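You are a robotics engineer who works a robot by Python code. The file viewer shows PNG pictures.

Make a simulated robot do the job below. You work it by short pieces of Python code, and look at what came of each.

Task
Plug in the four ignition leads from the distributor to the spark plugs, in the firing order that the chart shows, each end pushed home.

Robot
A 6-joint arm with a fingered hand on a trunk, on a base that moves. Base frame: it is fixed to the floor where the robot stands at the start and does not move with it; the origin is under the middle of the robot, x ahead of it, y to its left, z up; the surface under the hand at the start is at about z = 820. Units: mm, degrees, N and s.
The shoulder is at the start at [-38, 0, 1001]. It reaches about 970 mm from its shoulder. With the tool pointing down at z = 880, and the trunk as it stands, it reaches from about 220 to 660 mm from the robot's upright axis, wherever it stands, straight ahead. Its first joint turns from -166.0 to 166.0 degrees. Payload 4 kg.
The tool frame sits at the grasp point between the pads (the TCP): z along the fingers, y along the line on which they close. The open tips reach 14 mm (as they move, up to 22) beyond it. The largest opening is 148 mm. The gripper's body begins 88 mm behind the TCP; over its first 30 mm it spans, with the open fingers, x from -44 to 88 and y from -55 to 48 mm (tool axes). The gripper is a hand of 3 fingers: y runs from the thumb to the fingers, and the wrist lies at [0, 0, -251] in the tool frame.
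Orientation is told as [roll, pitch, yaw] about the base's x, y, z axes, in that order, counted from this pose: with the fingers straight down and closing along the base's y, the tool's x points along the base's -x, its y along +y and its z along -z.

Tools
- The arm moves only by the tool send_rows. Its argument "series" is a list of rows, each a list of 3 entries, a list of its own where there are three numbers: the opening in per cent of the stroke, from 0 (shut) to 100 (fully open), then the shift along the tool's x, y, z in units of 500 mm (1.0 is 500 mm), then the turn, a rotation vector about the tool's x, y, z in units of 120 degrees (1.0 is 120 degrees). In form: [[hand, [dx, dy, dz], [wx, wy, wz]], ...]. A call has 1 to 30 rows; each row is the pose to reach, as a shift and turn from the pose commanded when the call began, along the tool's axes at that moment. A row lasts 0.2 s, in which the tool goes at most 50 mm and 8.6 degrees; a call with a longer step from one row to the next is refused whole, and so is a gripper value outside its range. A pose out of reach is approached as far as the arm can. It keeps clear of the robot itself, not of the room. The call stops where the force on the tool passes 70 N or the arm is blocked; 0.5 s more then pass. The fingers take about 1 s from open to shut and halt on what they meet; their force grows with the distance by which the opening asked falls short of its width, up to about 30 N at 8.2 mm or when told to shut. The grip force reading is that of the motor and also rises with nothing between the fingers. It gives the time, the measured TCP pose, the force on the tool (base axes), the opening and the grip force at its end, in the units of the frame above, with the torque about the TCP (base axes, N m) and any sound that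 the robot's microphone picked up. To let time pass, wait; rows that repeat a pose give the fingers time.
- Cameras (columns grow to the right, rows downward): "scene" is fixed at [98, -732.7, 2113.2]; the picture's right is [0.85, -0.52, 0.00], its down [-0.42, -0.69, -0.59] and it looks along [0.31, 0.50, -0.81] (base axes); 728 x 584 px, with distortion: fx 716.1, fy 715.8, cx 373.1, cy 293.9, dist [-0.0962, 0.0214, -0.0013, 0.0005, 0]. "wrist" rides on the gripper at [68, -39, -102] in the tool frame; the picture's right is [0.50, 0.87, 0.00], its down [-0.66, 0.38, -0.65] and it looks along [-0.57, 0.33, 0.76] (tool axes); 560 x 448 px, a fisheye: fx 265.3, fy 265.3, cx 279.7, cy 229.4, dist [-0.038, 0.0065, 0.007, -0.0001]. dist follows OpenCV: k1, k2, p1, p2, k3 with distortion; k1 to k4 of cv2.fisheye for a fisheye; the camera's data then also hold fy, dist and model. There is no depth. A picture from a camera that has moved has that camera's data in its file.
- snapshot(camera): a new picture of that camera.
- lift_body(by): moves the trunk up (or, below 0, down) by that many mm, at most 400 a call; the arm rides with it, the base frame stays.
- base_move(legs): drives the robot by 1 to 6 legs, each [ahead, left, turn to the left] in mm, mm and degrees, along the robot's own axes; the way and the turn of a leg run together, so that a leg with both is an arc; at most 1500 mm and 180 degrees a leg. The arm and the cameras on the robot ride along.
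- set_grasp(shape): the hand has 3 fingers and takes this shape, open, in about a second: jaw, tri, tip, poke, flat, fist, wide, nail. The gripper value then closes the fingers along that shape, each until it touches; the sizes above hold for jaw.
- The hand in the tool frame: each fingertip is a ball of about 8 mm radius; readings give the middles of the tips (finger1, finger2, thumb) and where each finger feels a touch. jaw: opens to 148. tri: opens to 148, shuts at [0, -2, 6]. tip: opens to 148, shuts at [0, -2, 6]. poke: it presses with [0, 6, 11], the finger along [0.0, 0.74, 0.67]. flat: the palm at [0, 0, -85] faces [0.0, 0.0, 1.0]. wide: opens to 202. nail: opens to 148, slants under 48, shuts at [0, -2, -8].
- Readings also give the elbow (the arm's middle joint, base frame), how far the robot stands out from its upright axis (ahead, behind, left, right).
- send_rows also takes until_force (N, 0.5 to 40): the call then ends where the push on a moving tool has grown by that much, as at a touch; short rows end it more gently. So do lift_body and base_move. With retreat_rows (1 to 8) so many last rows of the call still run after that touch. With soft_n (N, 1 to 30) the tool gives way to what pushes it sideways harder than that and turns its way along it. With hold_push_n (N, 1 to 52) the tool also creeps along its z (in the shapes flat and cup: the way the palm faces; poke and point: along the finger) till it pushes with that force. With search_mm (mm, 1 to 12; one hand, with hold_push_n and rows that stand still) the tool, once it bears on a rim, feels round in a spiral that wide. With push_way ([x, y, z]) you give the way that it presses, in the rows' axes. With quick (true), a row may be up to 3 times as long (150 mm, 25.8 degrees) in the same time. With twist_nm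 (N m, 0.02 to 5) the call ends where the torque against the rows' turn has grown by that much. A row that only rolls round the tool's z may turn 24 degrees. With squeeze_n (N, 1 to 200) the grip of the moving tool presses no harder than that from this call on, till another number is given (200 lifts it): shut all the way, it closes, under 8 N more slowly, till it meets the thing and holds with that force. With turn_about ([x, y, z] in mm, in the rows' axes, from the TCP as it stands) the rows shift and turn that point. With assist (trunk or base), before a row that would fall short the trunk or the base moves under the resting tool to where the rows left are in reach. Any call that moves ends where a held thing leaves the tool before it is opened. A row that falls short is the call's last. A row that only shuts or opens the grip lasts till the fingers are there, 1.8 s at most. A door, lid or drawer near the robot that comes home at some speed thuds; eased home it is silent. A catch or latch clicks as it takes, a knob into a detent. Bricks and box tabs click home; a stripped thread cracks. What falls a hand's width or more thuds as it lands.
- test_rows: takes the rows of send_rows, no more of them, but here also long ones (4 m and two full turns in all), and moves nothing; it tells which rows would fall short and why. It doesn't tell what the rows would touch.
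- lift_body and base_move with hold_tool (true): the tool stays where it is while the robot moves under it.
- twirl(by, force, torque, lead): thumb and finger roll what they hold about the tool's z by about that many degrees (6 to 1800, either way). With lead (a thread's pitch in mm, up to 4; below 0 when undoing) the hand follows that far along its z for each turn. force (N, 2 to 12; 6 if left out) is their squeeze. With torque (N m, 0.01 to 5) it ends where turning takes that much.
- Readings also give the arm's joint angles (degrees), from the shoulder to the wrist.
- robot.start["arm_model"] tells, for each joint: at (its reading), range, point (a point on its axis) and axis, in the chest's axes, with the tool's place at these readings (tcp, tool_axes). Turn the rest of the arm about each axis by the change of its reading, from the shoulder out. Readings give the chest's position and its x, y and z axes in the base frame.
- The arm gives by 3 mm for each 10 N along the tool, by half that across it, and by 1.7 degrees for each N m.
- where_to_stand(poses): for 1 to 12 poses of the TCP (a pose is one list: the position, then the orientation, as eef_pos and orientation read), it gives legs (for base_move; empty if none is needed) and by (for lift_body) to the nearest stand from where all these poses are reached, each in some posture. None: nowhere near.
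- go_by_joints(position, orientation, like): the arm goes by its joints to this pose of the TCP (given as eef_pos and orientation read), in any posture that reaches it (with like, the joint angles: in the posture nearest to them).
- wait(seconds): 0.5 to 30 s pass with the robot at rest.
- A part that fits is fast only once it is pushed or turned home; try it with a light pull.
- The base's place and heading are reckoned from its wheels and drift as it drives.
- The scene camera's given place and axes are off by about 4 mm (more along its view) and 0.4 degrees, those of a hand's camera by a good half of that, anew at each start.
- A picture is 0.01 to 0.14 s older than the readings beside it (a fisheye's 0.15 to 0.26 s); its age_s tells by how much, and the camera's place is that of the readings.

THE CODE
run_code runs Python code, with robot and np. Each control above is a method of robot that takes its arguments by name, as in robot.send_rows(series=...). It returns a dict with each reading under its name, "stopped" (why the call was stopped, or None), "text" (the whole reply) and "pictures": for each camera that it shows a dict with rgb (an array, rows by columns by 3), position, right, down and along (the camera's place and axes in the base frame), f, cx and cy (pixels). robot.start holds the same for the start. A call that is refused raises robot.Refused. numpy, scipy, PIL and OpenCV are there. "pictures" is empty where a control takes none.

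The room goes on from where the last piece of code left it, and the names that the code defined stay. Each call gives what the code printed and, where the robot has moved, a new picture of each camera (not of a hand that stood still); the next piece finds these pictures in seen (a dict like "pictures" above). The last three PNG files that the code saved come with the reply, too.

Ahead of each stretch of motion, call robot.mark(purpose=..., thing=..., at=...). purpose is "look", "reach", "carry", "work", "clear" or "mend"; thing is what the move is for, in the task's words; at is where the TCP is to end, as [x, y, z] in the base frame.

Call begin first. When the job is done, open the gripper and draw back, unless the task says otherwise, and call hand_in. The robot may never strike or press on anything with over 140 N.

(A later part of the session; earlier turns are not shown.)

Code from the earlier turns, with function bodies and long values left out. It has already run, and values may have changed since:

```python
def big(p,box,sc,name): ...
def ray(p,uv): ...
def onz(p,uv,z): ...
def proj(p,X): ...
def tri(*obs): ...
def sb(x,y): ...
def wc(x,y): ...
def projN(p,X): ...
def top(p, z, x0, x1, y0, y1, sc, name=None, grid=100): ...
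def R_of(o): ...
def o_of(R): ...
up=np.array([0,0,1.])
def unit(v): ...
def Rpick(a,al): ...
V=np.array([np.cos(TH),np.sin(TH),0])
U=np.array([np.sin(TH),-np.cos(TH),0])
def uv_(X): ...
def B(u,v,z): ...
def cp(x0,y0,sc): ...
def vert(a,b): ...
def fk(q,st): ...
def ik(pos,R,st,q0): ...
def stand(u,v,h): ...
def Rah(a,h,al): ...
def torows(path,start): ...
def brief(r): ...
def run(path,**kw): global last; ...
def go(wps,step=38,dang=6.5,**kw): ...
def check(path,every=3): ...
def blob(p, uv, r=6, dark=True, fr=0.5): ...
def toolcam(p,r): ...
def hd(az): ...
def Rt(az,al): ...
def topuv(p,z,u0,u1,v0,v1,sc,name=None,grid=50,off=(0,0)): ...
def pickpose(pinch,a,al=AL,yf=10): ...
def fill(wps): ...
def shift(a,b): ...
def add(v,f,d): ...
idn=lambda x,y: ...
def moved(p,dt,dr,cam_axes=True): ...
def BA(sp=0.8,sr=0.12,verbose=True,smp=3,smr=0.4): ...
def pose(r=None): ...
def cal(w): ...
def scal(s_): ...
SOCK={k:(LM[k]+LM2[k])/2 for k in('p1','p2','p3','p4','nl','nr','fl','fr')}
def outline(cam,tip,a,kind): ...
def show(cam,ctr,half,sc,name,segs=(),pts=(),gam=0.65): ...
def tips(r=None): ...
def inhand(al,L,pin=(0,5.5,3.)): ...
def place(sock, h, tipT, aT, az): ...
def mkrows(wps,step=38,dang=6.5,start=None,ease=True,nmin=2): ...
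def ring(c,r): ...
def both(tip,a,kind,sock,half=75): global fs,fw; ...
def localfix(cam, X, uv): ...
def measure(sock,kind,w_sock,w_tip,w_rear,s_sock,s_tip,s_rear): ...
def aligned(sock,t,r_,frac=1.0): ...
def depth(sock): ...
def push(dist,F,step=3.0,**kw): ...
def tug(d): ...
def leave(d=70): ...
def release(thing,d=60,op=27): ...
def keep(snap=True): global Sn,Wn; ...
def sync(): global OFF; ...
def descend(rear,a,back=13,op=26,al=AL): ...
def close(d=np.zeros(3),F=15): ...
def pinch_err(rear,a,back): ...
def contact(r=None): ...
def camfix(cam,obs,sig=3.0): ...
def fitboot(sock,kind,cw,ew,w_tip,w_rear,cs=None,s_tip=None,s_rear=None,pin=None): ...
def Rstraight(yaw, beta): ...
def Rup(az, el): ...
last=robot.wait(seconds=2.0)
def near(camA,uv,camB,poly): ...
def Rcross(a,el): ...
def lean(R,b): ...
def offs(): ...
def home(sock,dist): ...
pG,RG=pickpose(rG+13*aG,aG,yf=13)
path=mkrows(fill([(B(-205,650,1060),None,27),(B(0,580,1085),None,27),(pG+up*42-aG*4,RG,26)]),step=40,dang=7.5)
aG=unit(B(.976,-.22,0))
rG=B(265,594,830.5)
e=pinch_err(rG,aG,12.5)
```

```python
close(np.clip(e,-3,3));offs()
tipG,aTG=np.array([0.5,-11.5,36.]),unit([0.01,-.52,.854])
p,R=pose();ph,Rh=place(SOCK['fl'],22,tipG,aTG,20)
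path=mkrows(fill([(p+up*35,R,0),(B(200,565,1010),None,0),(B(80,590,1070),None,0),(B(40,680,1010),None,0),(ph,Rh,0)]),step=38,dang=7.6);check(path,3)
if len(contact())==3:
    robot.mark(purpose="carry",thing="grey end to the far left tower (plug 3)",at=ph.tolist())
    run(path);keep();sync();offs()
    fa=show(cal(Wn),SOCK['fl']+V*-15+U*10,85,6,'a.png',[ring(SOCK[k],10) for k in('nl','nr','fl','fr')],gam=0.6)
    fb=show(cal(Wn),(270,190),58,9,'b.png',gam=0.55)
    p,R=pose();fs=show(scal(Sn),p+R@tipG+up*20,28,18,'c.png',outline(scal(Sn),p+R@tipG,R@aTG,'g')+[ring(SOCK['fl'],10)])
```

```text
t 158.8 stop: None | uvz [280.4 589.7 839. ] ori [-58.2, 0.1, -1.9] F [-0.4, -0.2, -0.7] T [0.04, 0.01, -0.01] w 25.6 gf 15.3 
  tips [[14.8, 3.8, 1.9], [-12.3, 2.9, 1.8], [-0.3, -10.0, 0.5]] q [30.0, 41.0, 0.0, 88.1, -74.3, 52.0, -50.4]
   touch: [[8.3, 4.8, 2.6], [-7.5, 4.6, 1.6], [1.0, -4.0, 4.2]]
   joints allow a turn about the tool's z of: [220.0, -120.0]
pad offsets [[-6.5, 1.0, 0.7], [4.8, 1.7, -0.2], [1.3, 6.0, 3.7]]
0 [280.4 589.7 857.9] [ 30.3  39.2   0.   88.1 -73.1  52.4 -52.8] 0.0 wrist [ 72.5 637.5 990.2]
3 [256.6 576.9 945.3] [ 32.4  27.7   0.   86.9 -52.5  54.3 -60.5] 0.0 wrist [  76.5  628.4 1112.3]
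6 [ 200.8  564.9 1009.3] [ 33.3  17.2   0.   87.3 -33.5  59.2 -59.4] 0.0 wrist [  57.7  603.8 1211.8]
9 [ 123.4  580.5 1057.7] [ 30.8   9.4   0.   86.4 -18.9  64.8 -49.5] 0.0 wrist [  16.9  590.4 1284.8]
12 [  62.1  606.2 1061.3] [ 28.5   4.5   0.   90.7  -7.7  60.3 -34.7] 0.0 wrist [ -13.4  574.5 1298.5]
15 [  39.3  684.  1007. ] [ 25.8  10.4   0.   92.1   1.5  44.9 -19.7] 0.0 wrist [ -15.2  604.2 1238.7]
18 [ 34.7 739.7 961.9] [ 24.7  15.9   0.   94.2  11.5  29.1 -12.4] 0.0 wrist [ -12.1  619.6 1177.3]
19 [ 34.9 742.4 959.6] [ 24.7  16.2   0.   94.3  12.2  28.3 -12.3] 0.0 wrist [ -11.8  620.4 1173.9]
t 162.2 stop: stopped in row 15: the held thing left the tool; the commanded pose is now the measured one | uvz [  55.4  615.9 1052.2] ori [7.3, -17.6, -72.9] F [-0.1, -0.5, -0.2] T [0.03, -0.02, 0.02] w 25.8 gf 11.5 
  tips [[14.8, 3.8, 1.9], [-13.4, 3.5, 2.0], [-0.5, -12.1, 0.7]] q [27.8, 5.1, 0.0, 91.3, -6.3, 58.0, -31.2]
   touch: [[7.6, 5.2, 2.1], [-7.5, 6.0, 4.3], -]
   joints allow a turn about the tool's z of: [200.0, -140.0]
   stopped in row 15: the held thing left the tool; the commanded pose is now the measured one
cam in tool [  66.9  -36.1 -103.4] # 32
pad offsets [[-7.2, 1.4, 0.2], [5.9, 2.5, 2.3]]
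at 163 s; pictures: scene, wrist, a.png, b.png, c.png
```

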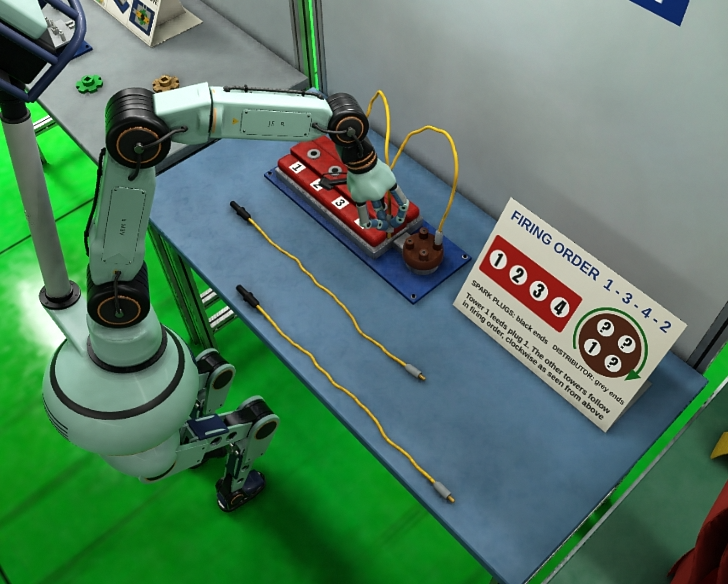

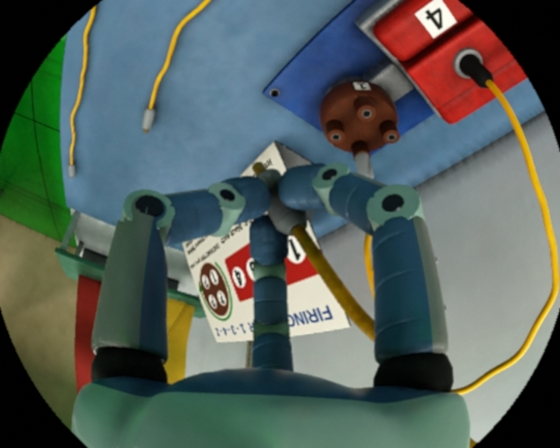

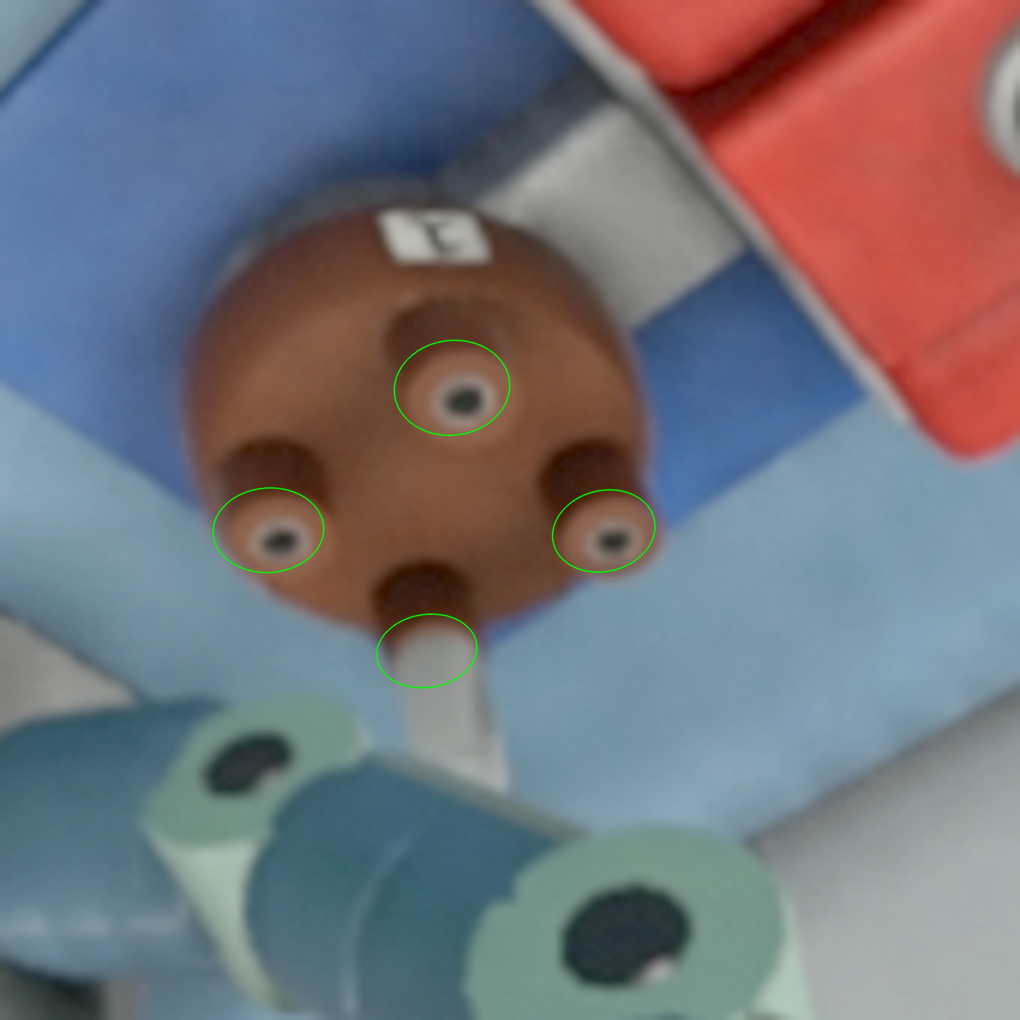

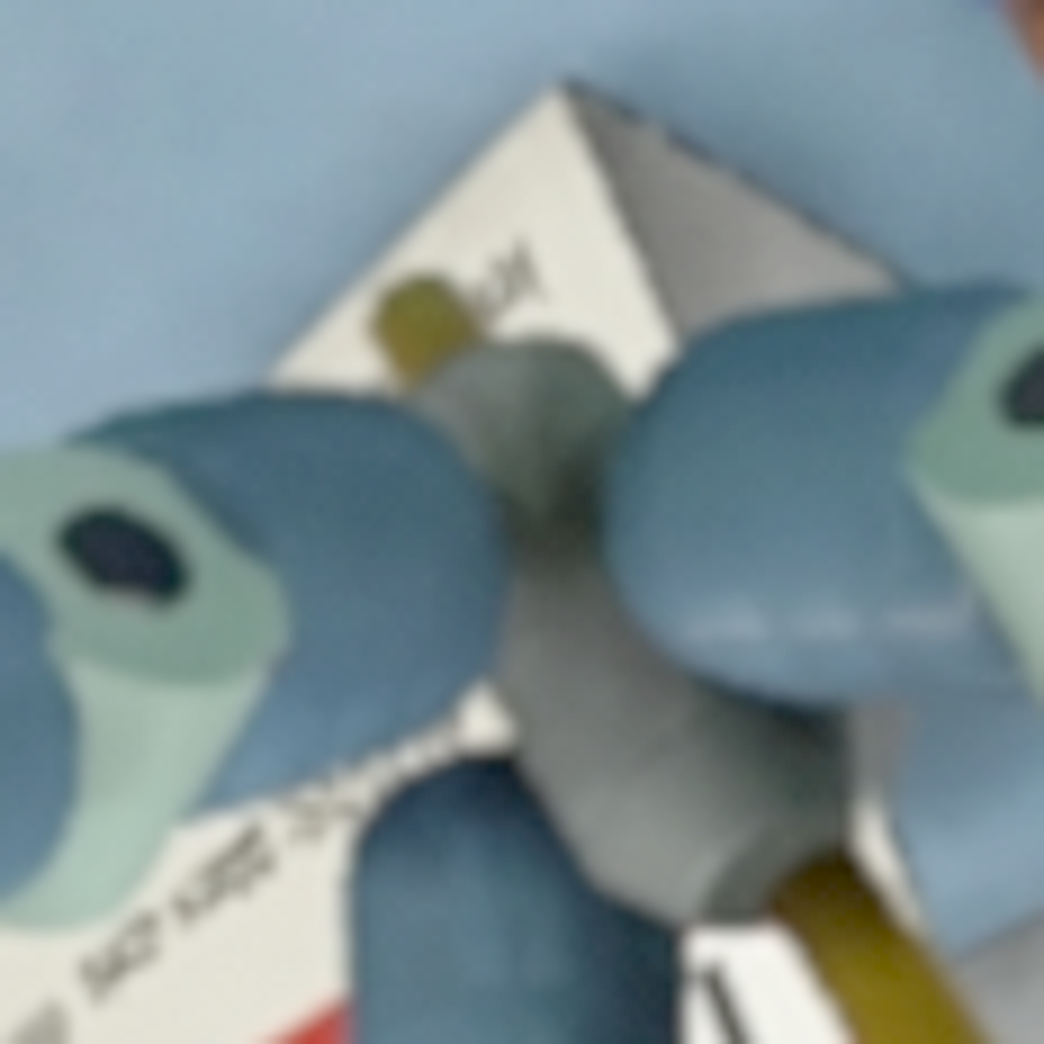

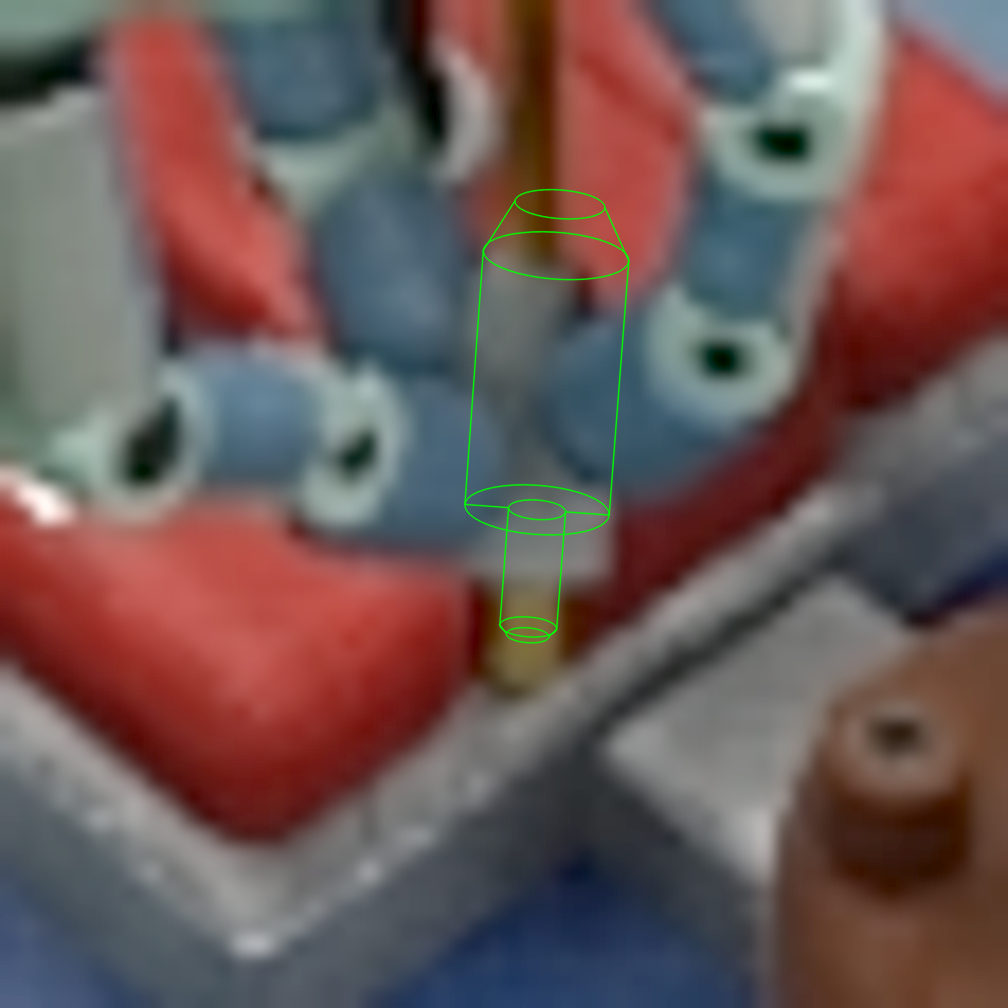

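```python
t_,r_=fitboot(SOCK['fl'],'g',cal(Wn),np.zeros(3),fb(420,318),fb(812,885))
p,R=pose();tipG2,aTG2=R.T@(t_-p),unit(R.T@(t_-r_));print(np.degrees(np.arctan2(-aTG2[1],aTG2[2])))
ph,Rh=place(SOCK['fl'],16,tipG2,aTG2,20)
run(mkrows(fill([(B(42,700,995),None,0),(ph,Rh,0)]),step=40,dang=7.8));keep();sync();offs()
fa=show(cal(Wn),SOCK['fl']+V*-15+U*10,85,6,'a.png',[ring(SOCK[k],10) for k in('nl','nr','fl','fr')],gam=0.6)
fb=show(cal(Wn),(270,190),58,9,'b.png',gam=0.55)
p,R=pose();fs=show(scal(Sn),p+R@tipG2+up*20,28,18,'c.png',outline(scal(Sn),p+R@tipG2,R@aTG2,'g')+[ring(SOCK['fl'],10)])
```

```text
res [-0.2 -0.  -1.   0.9 -0.2 -1.5 -1.7 -1.  -0.7]
tip-sock [  29.8 -136.1  116.8] len 50.4 lean [ 19.6 -20. ] tool tip [  0.2 -10.2  37.3] rear [ 1.4 14.9 -6.3]
29.86974578612374
t 164.6 stop: stopped in row 2: the held thing left the tool; the commanded pose is now the measured one | uvz [  55.2  621.1 1053.1] ori [7.5, -17.0, -73.1] F [-0.7, 0.1, -0.3] T [-0.04, 0.01, 0.02] w 21.9 gf 11.2 
  tips [[13.0, 1.9, 2.0], [-13.7, 4.9, 3.7], [-1.1, -9.3, 0.6]] q [27.9, 5.3, 0.0, 91.0, -5.6, 58.0, -31.5]
   touch: [[8.1, 4.1, 3.8], [-8.3, 5.9, 3.9], [-0.4, -2.9, 4.9]]
   joints allow a turn about the tool's z of: [200.0, -140.0]
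   stopped in row 2: the held thing left the tool; the commanded pose is now the measured one
cam in tool [  69.6  -40.7 -101. ] # 33
pad offsets [[-4.9, 2.2, 1.8], [5.4, 1.0, 0.2], [0.7, 6.4, 4.3]]
at 165 s; pictures: scene, wrist, a.png, b.png, c.png
```

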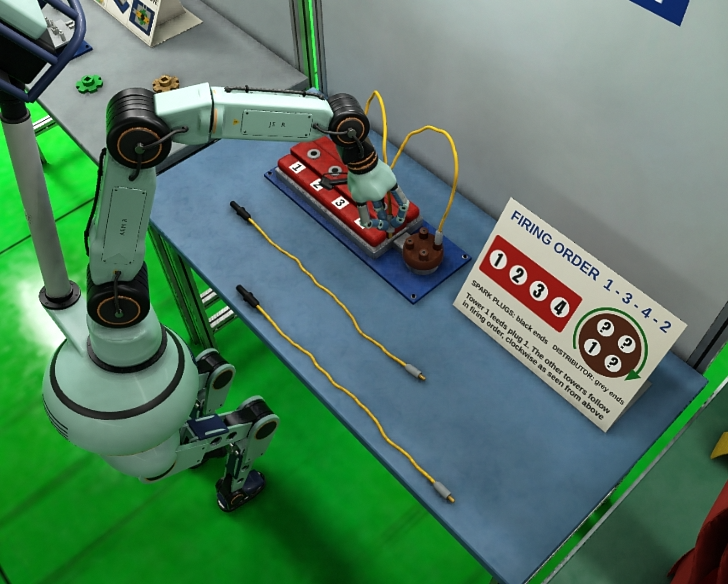

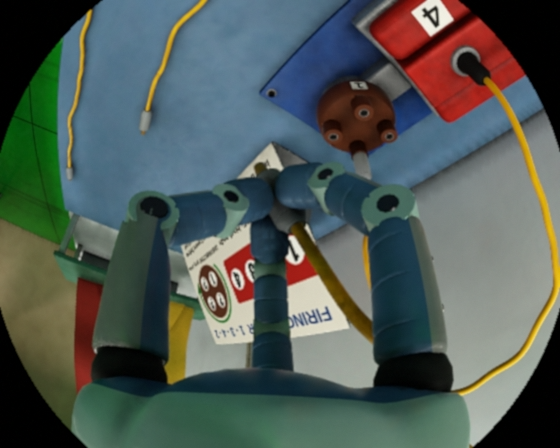

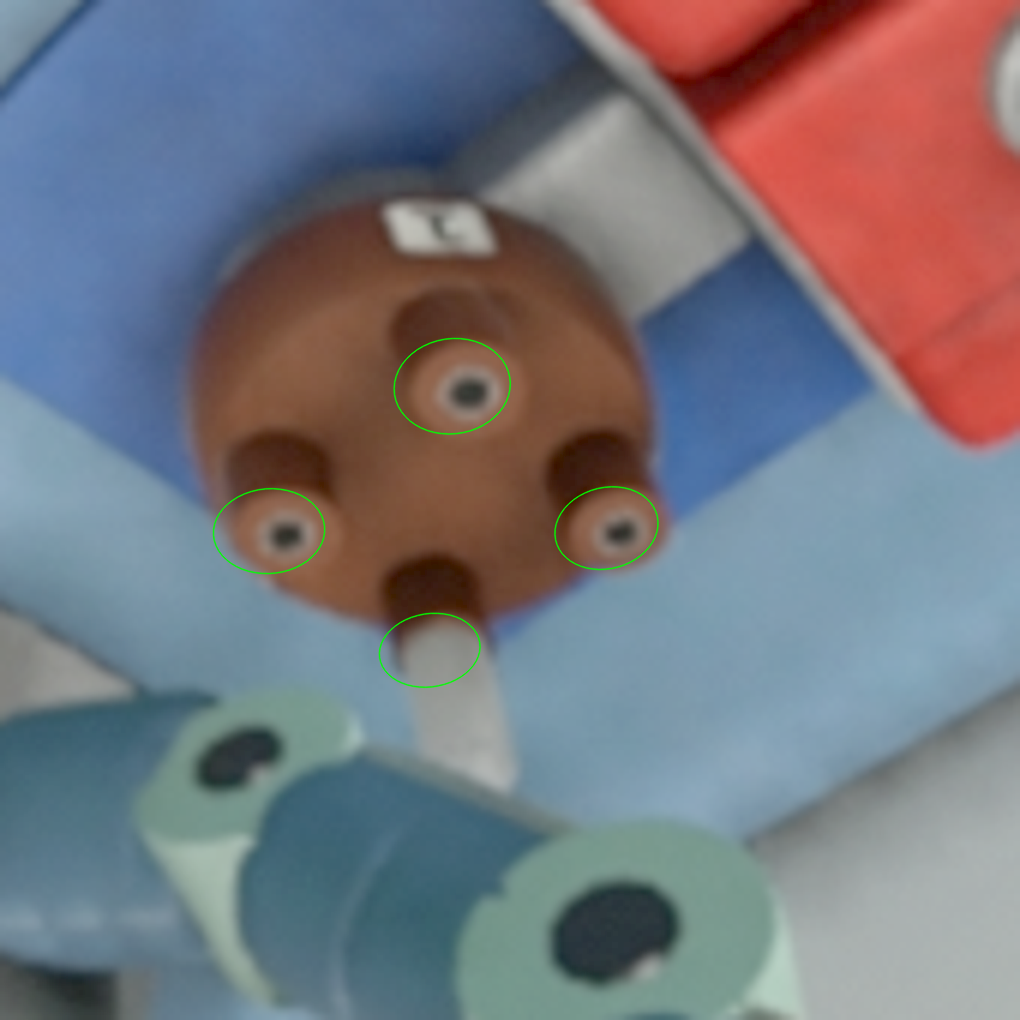

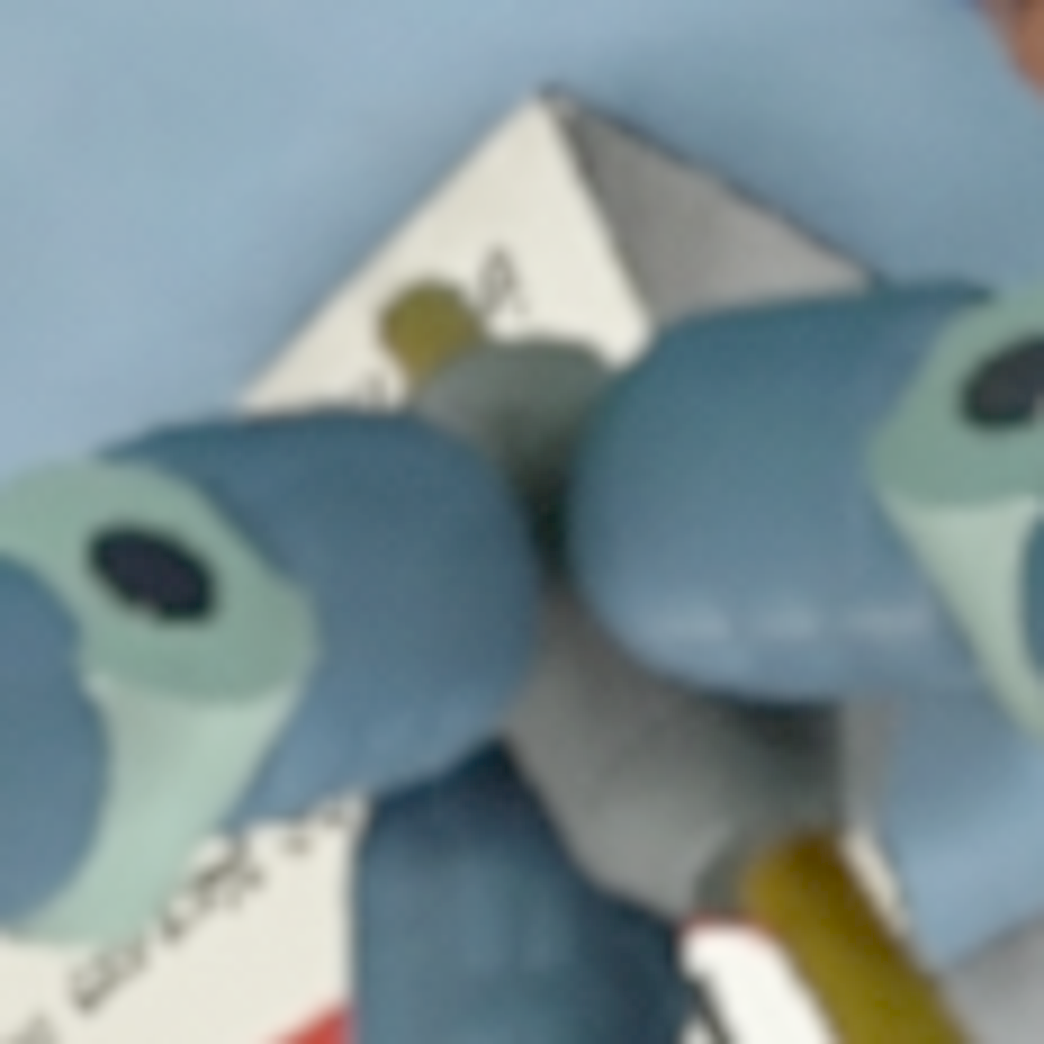

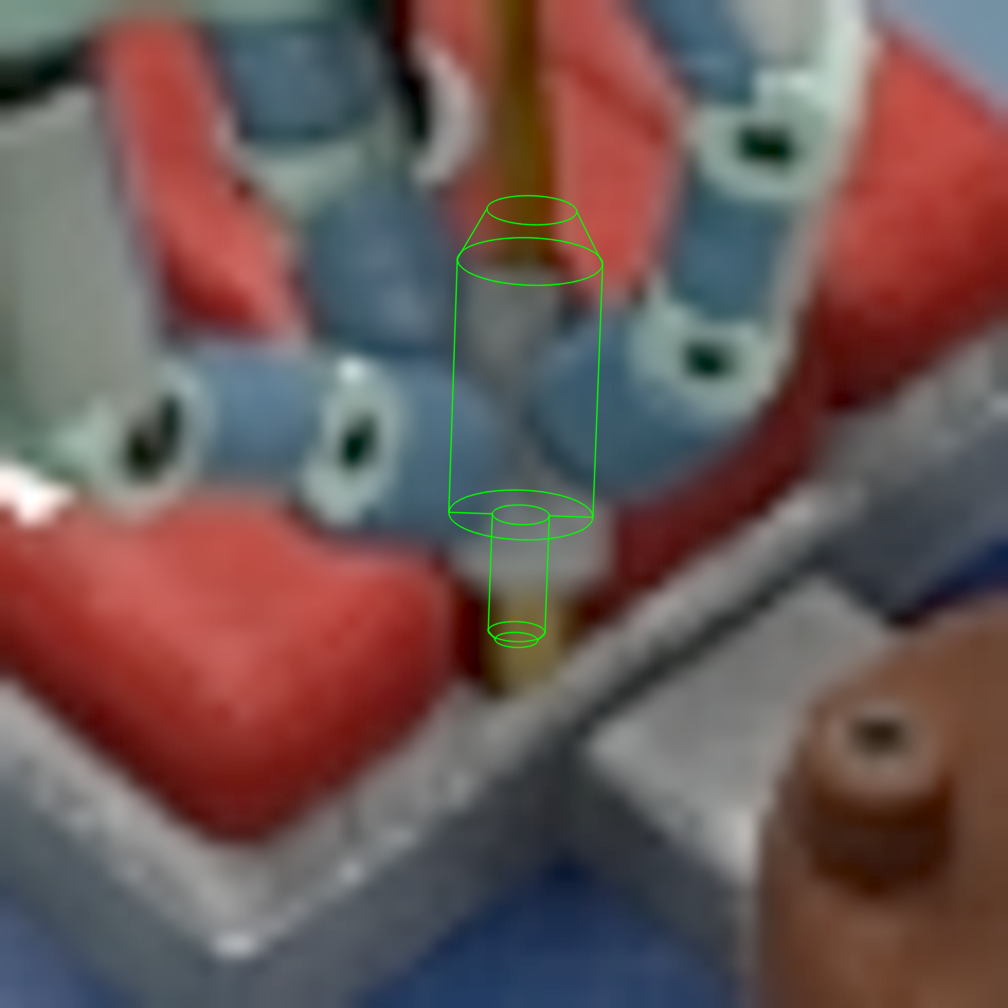

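```python
def carry(wps,**kw):
    for i in range(3):
        r=run(mkrows(fill(wps if i==0 else wps[-1:]),**kw))
        if not(r['stopped'] and 'held thing' in r['stopped']): break
        try:
            if len(contact())<2: break
        except Exception: break
def towerview(k,tipT,aT):
    global fa,fb,fs
    fa=show(cal(Wn),np.mean([SOCK[j] for j in('nl','nr','fl','fr')],0),85,6,'a.png',[ring(SOCK[j],10) for j in('nl','nr','fl','fr')],gam=0.6)
    fb=show(cal(Wn),(270,190),58,9,'b.png',gam=0.55)
    p,R=pose();fs=show(scal(Sn),p+R@tipT+up*20,28,18,'c.png',outline(scal(Sn),p+R@tipT,R@aT,'g')+[ring(SOCK[k],10)])
carry([(B(42,700,995),None,0),(ph,Rh,0)],step=40,dang=7.8);keep();sync();offs();towerview('fl',tipG2,aTG2)
```

```text
t 165.8 stop: stopped in row 2: the held thing left the tool; the commanded pose is now the measured one | uvz [  54.7  622.  1051.6] ori [8.0, -17.4, -73.3] F [-0.2, 0.3, 0.6] T [0.01, 0.01, 0.04] w 21.5 gf 10.3 
  tips [[13.1, 3.0, 3.2], [-13.0, 4.3, 4.2], [0.5, -10.8, 2.4]] q [27.8, 5.4, 0.0, 91.1, -5.7, 57.5, -31.1]
   touch: [[8.1, 4.6, 3.4], [-7.6, 6.2, 5.1], -]
   joints allow a turn about the tool's z of: [200.0, -140.0]
   stopped in row 2: the held thing left the tool; the commanded pose is now the measured one
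t 167.8 stop: None | uvz [ 35.7 741.4 952.3] ori [29.7, 1.7, -99.3] F [-1.0, 0.1, 0.0] T [0.01, 0.01, 0.01] w 21.0 gf 10.6 
  tips [[13.5, 2.3, 1.4], [-13.0, 3.2, 3.2], [-0.1, -9.6, 1.7]] q [25.6, 17.4, 0.0, 93.1, 16.1, 30.5, -14.9]
   touch: [[8.6, 5.0, 4.3], [-7.0, 5.4, 3.9], -]
   joints allow a turn about the tool's z of: [180.0, -150.0]
cam in tool [  67.8  -39.6 -102.9] # 34
pad offsets [[-4.9, 2.7, 2.9], [6.0, 2.2, 0.7]]
at 168 s; pictures: scene, wrist, a.png, b.png, c.png
```

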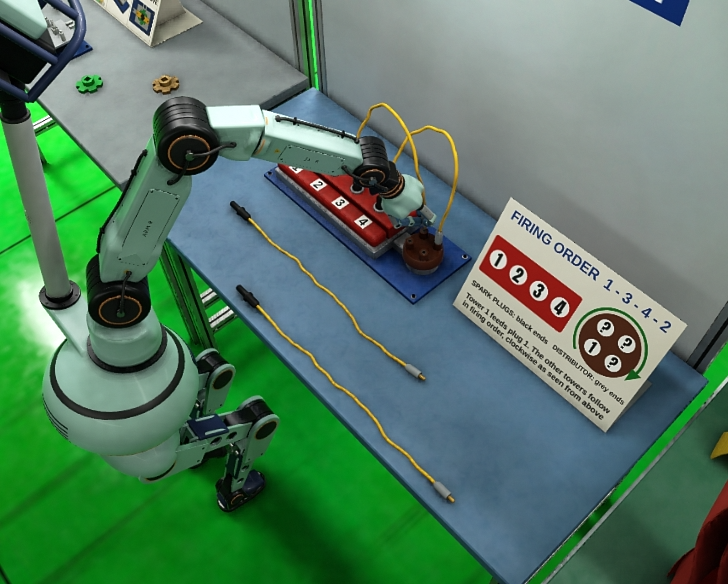

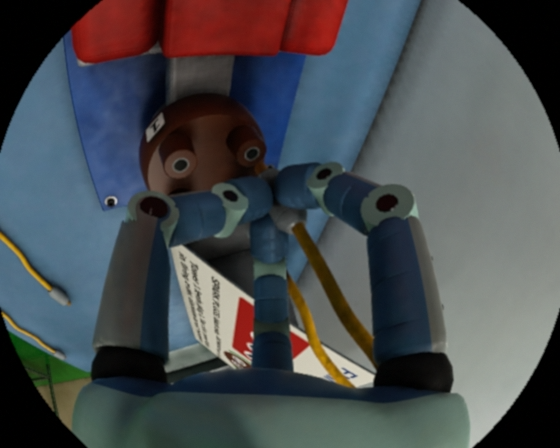

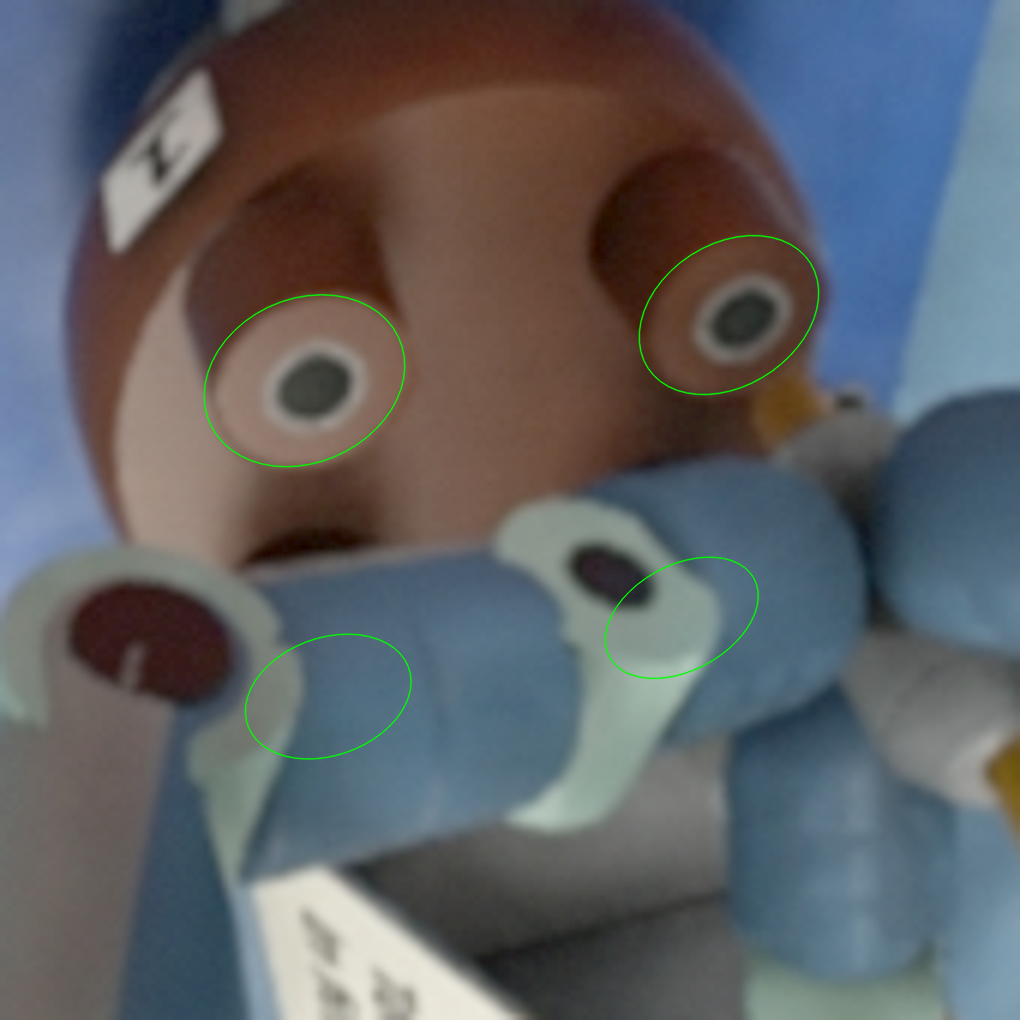

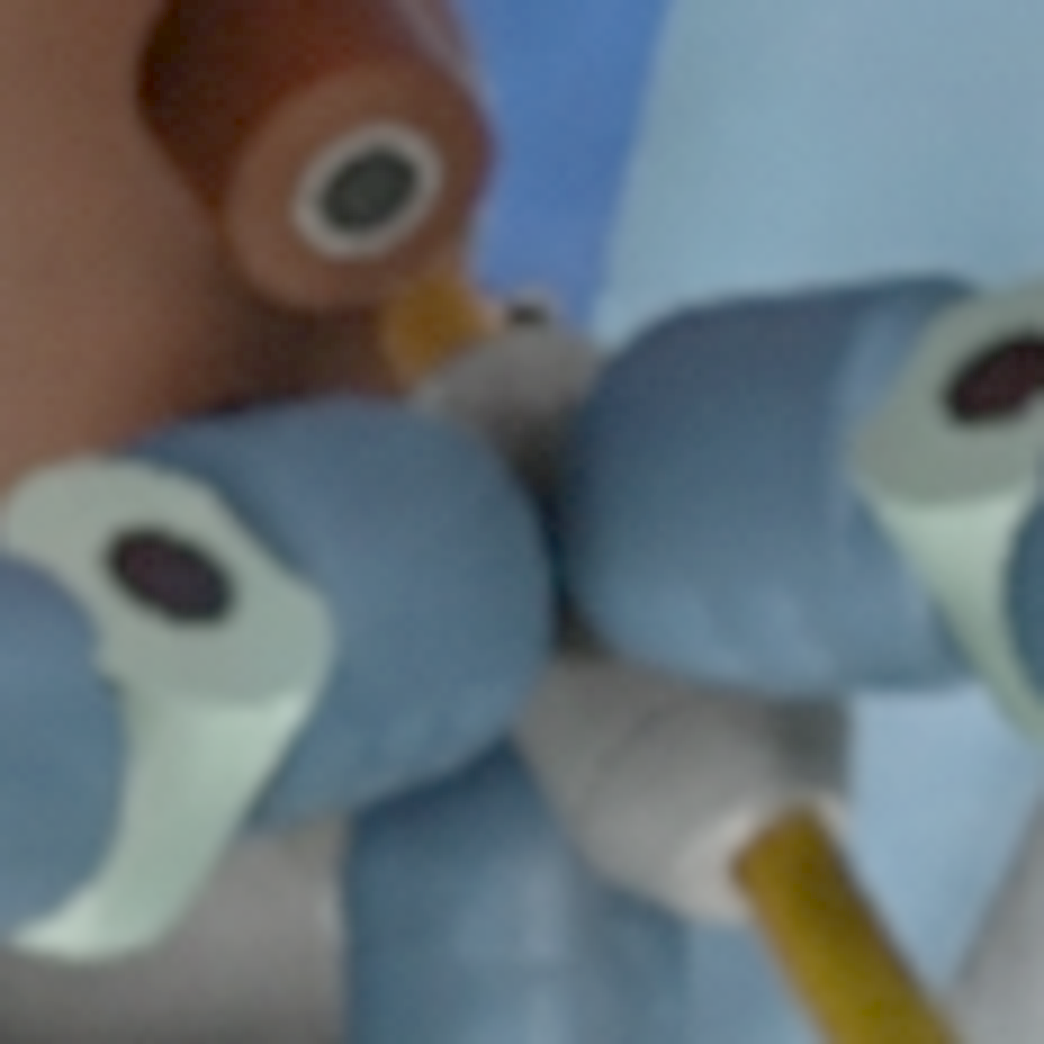

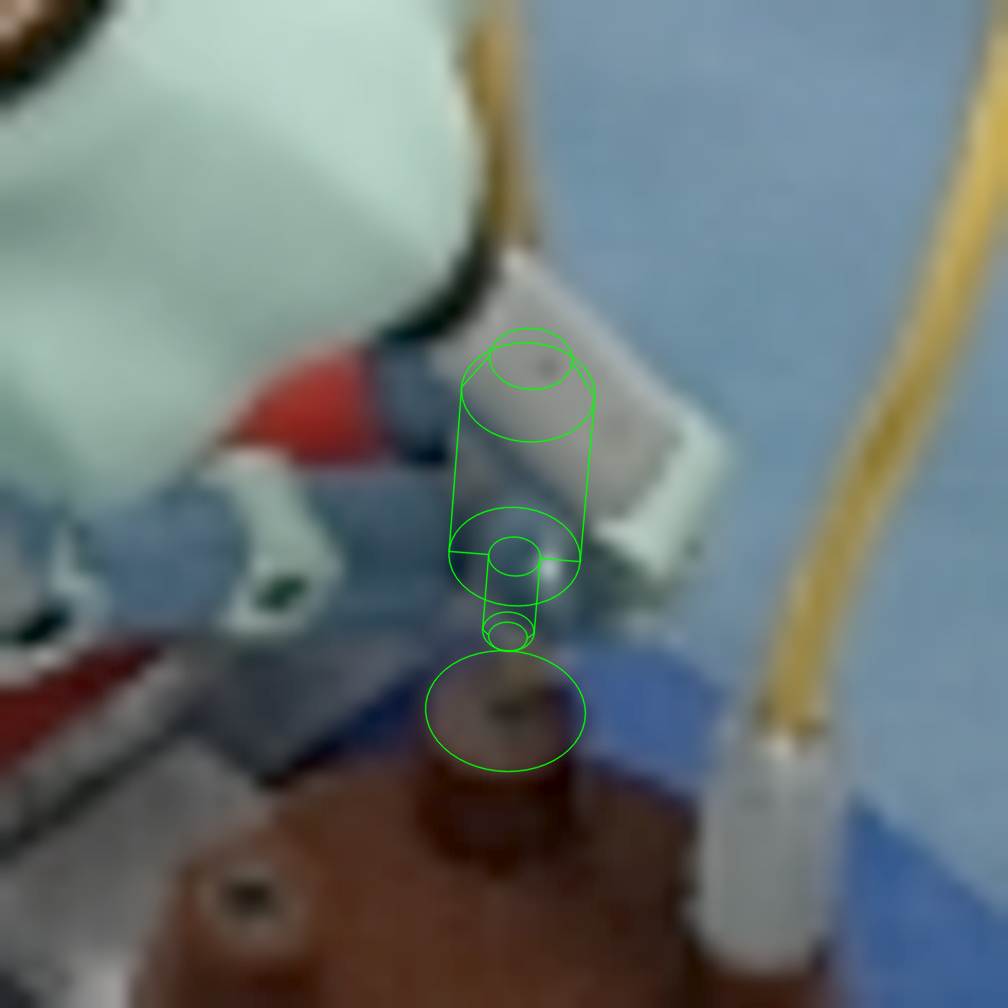

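```python
cw,ew=camfix(cal(Wn),[(SOCK['fl'],fa(743,318)),(SOCK['nl'],fa(315,387))],sig=2.5)
def pinguess():
    c=contact();t=np.array(last['fingertips']);o=((c[0]-t[0])+(c[1]-t[1]))/2;n=np.array([0,.86,.5]);s_=(o@n)/5.8
    return (c[0]+c[1])/2+n*max(8*s_,0.5)
print(pinguess())
t_,r_=fitboot(SOCK['fl'],'g',cw,ew,fb(426,318),fb(775,842),pin=pinguess())
c=projN(scal(Sn),[SOCK['fl']])[0]
q=dict(scal(Sn));q['rgb']=np.clip((Sn['rgb'].astype(float)-15)*2.2,0,255).astype(np.uint8)
fs=show(q,SOCK['fl']+up*12,14,36,'c.png',gam=0.8,pts=[t_,SOCK['fl']])
show(cw,(270,190),58,9,'b.png',outline(cw,t_,unit(t_-r_),'g')+[ring(SOCK['fl'],3.5),ring(SOCK['fl'],5)],gam=0.5);
```

```text
cam shift [ 0.5 -0.8 -1.4] res px [-0.   0.2  0.  -0.2]
[0.8 8.8 6.2]
res [ 0.1 -0.4  0.1  0.4 -0.4  0.5  0.1  0.1 -1.7]
tip-sock [ 3.4  0.6 10.3] len 50.2 lean [2.7 2.2] tool tip [-1.9 -9.1 41.2] rear [ 1.1 13.4 -3.5]
at 168 s; pictures: c.png, b.png
```

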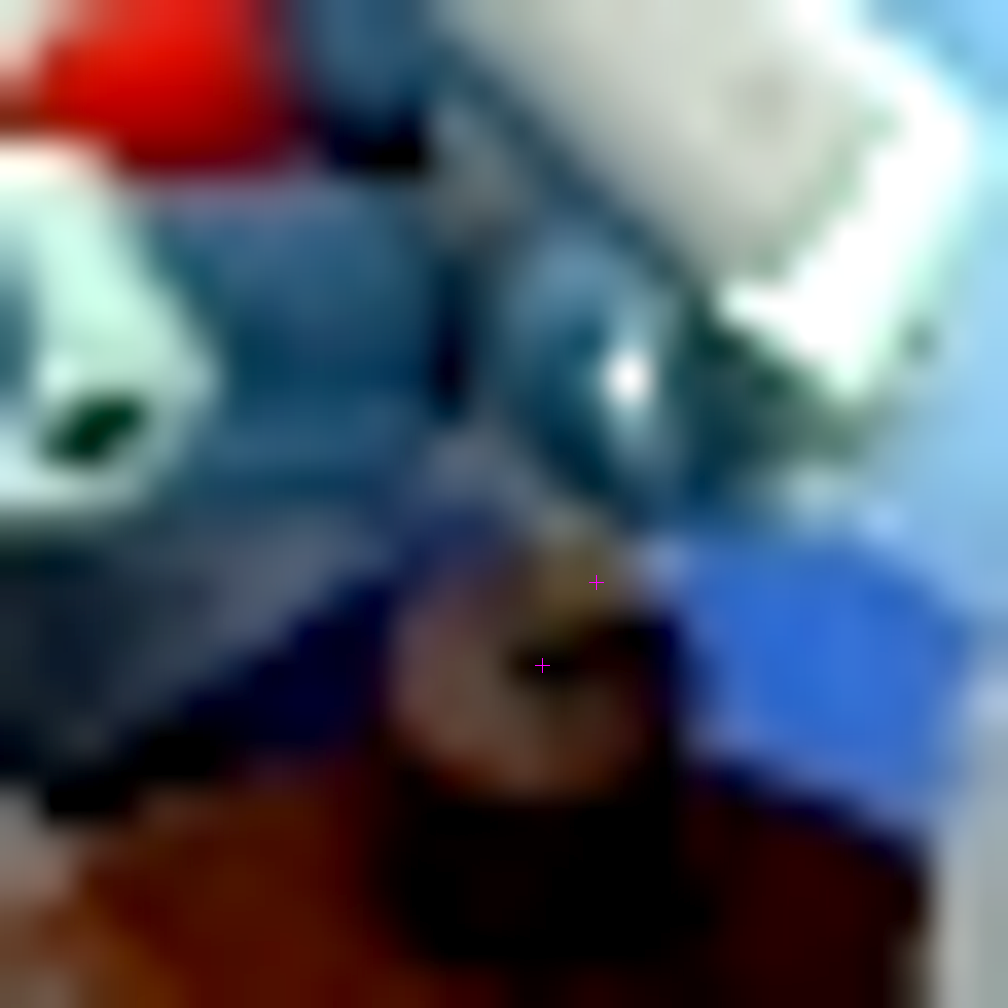

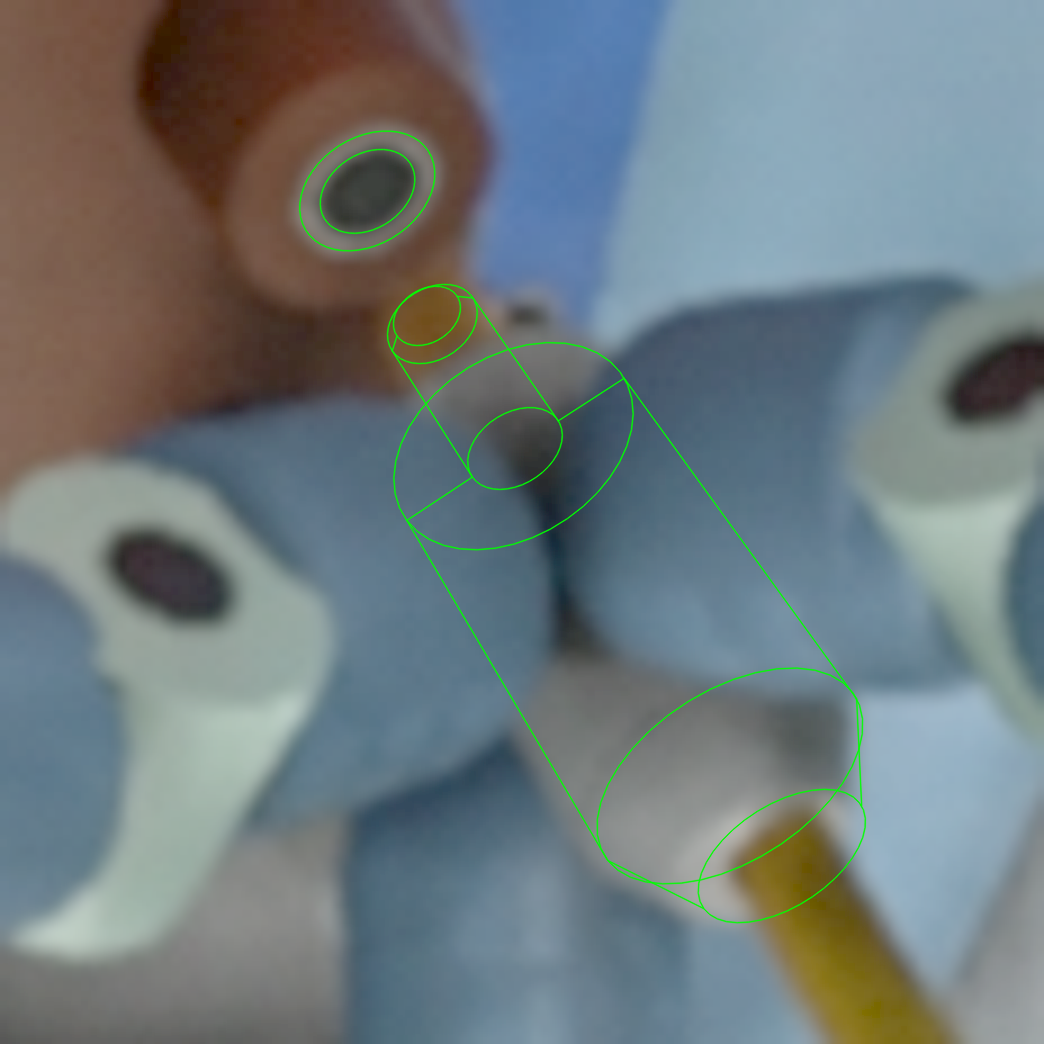

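```python
t_,r_=fitboot(SOCK['fl'],'g',cw,ew,fb(426,318),fb(770,846),scal(Sn),fs(577,590),None,pin=pinguess())
at,tT=aligned(SOCK['fl'],t_,r_)
robot.mark(purpose="work",thing="grey end into the far left tower",at=at(-15)[0].tolist())
run([at(h) for h in (8,4,1,-2,-5,-8,-11,-14)],until_force=5);depth(SOCK['fl']);offs()
```

```text
res [-0.3 -0.6  0.2  0.4 -0.5  0.8 -0.7  0.5  0.4  0.2 -1.6]
tip-sock [ 3.1  0.2 10.5] len 50.2 lean [2.4 2.2] tool tip [-1.7 -9.3 40.8] rear [ 1.1 13.2 -3.9]
t 170.1 stop: stopped in row 8: the held thing left the tool; the commanded pose is now the measured one | uvz [ 33.1 742.5 936.6] ori [26.6, 3.3, -99.4] F [0.4, 0.2, 0.4] T [0.02, -0.02, 0.02] w 20.5 gf 14.3 
  tips [[13.6, 1.3, 2.7], [-12.5, 3.0, 2.8], [-0.3, -8.7, 1.0]] q [26.0, 19.8, 0.0, 90.9, 17.6, 33.7, -15.7]
   touch: [[7.4, 4.2, 6.3], [-7.4, 4.7, 3.9], [-0.4, -2.0, 4.2]]
   joints allow a turn about the tool's z of: [190.0, -150.0]
   stopped in row 8: the held thing left the tool; the commanded pose is now the measured one
   tip rel socket [-1.4  0.4 -6.3]
pad offsets [[-6.2, 2.9, 3.6], [5.1, 1.7, 1.1], [-0.1, 6.7, 3.2]]
at 170 s; pictures: scene, wrist
```

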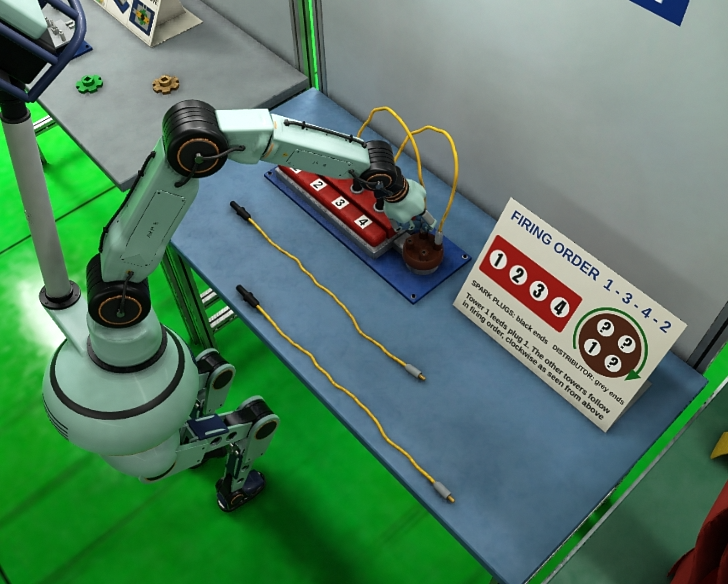

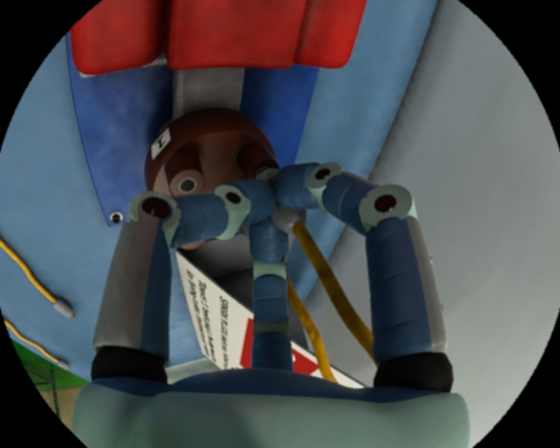

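```python
home(SOCK['fl'],17.5);offs()
```

```text
t 171.3 stop: stopped in row 4: the held thing left the tool; the commanded pose is now the measured one | uvz [ 34.2 741.5 935. ] ori [26.7, 3.3, -99.4] F [-0.6, 0.9, -0.1] T [0.05, -0.03, 0.03] w 21.8 gf 14.1 
  tips [[13.3, 0.7, 2.1], [-12.5, 3.4, 3.9], [0.4, -8.3, 0.5]] q [26.0, 20.0, 0.0, 91.1, 17.8, 33.4, -15.9]
   touch: [[8.0, 4.2, 5.5], [-6.6, 4.3, 4.3], [-0.2, -2.2, 3.4]]
   joints allow a turn about the tool's z of: [190.0, -150.0]
   stopped in row 4: the held thing left the tool; the commanded pose is now the measured one
   tip rel socket [-0.2 -0.6 -7.9]
pad offsets [[-5.3, 3.5, 3.4], [5.9, 0.9, 0.4], [-0.6, 6.1, 2.9]]
at 171 s; pictures: scene, wrist
```

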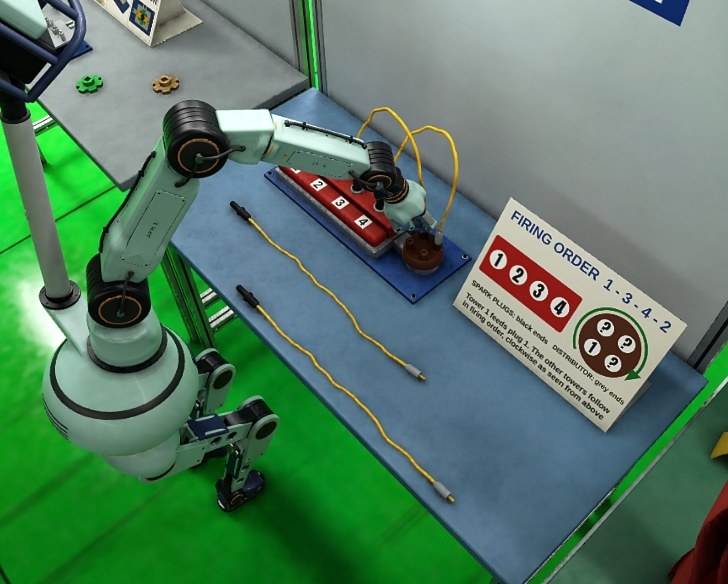

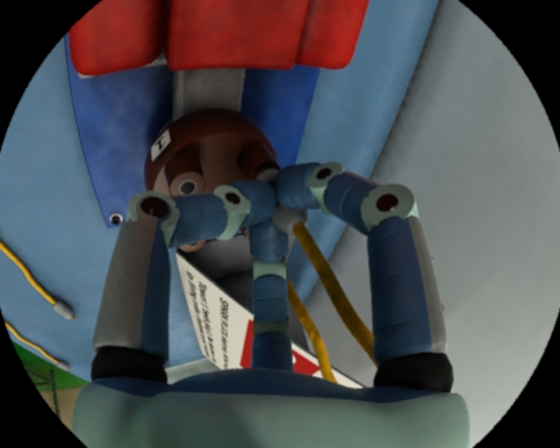

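```python
p,R=pose();fw_=unit(R[:,1]*[1,1,0])
rows=[(p+fw_*2.5-up*1,R,0)]+[(p+fw_*2.5-up*d,R,0) for d in (4,7,10,13,16)]
r=run(rows,until_force=22);depth(SOCK['fl']);offs()
```

```text
t 173.2 stop: stopped in row 6: the force on the tool changed by as much as was asked; the commanded pose now lies on the row's line, as far along as the tool got | uvz [ 35.6 745.  932.3] ori [27.1, 3.5, -99.3] F [-3.2, -0.3, 4.9] T [-0.02, -0.06, 0.04] w 21.5 gf 14.6 
  tips [[13.3, 0.7, 2.1], [-11.4, 2.6, 2.0], [0.4, -8.3, 0.5]] q [26.1, 20.4, 0.0, 91.0, 18.7, 32.7, -16.8]
   touch: [[8.3, 3.8, 5.6], [-7.6, 4.1, 3.0], [0.3, -2.6, 2.7]]
   joints allow a turn about the tool's z of: [190.0, -150.0]
   stopped in row 6: the force on the tool changed by as much as was asked; the commanded pose now lies on the row's line, as far along as the tool got
   tip rel socket [  1.1   3.2 -10.6]
pad offsets [[-5.0, 3.1, 3.5], [3.8, 1.5, 1.0], [-0.1, 5.7, 2.2]]
at 173 s; pictures: scene, wrist
```

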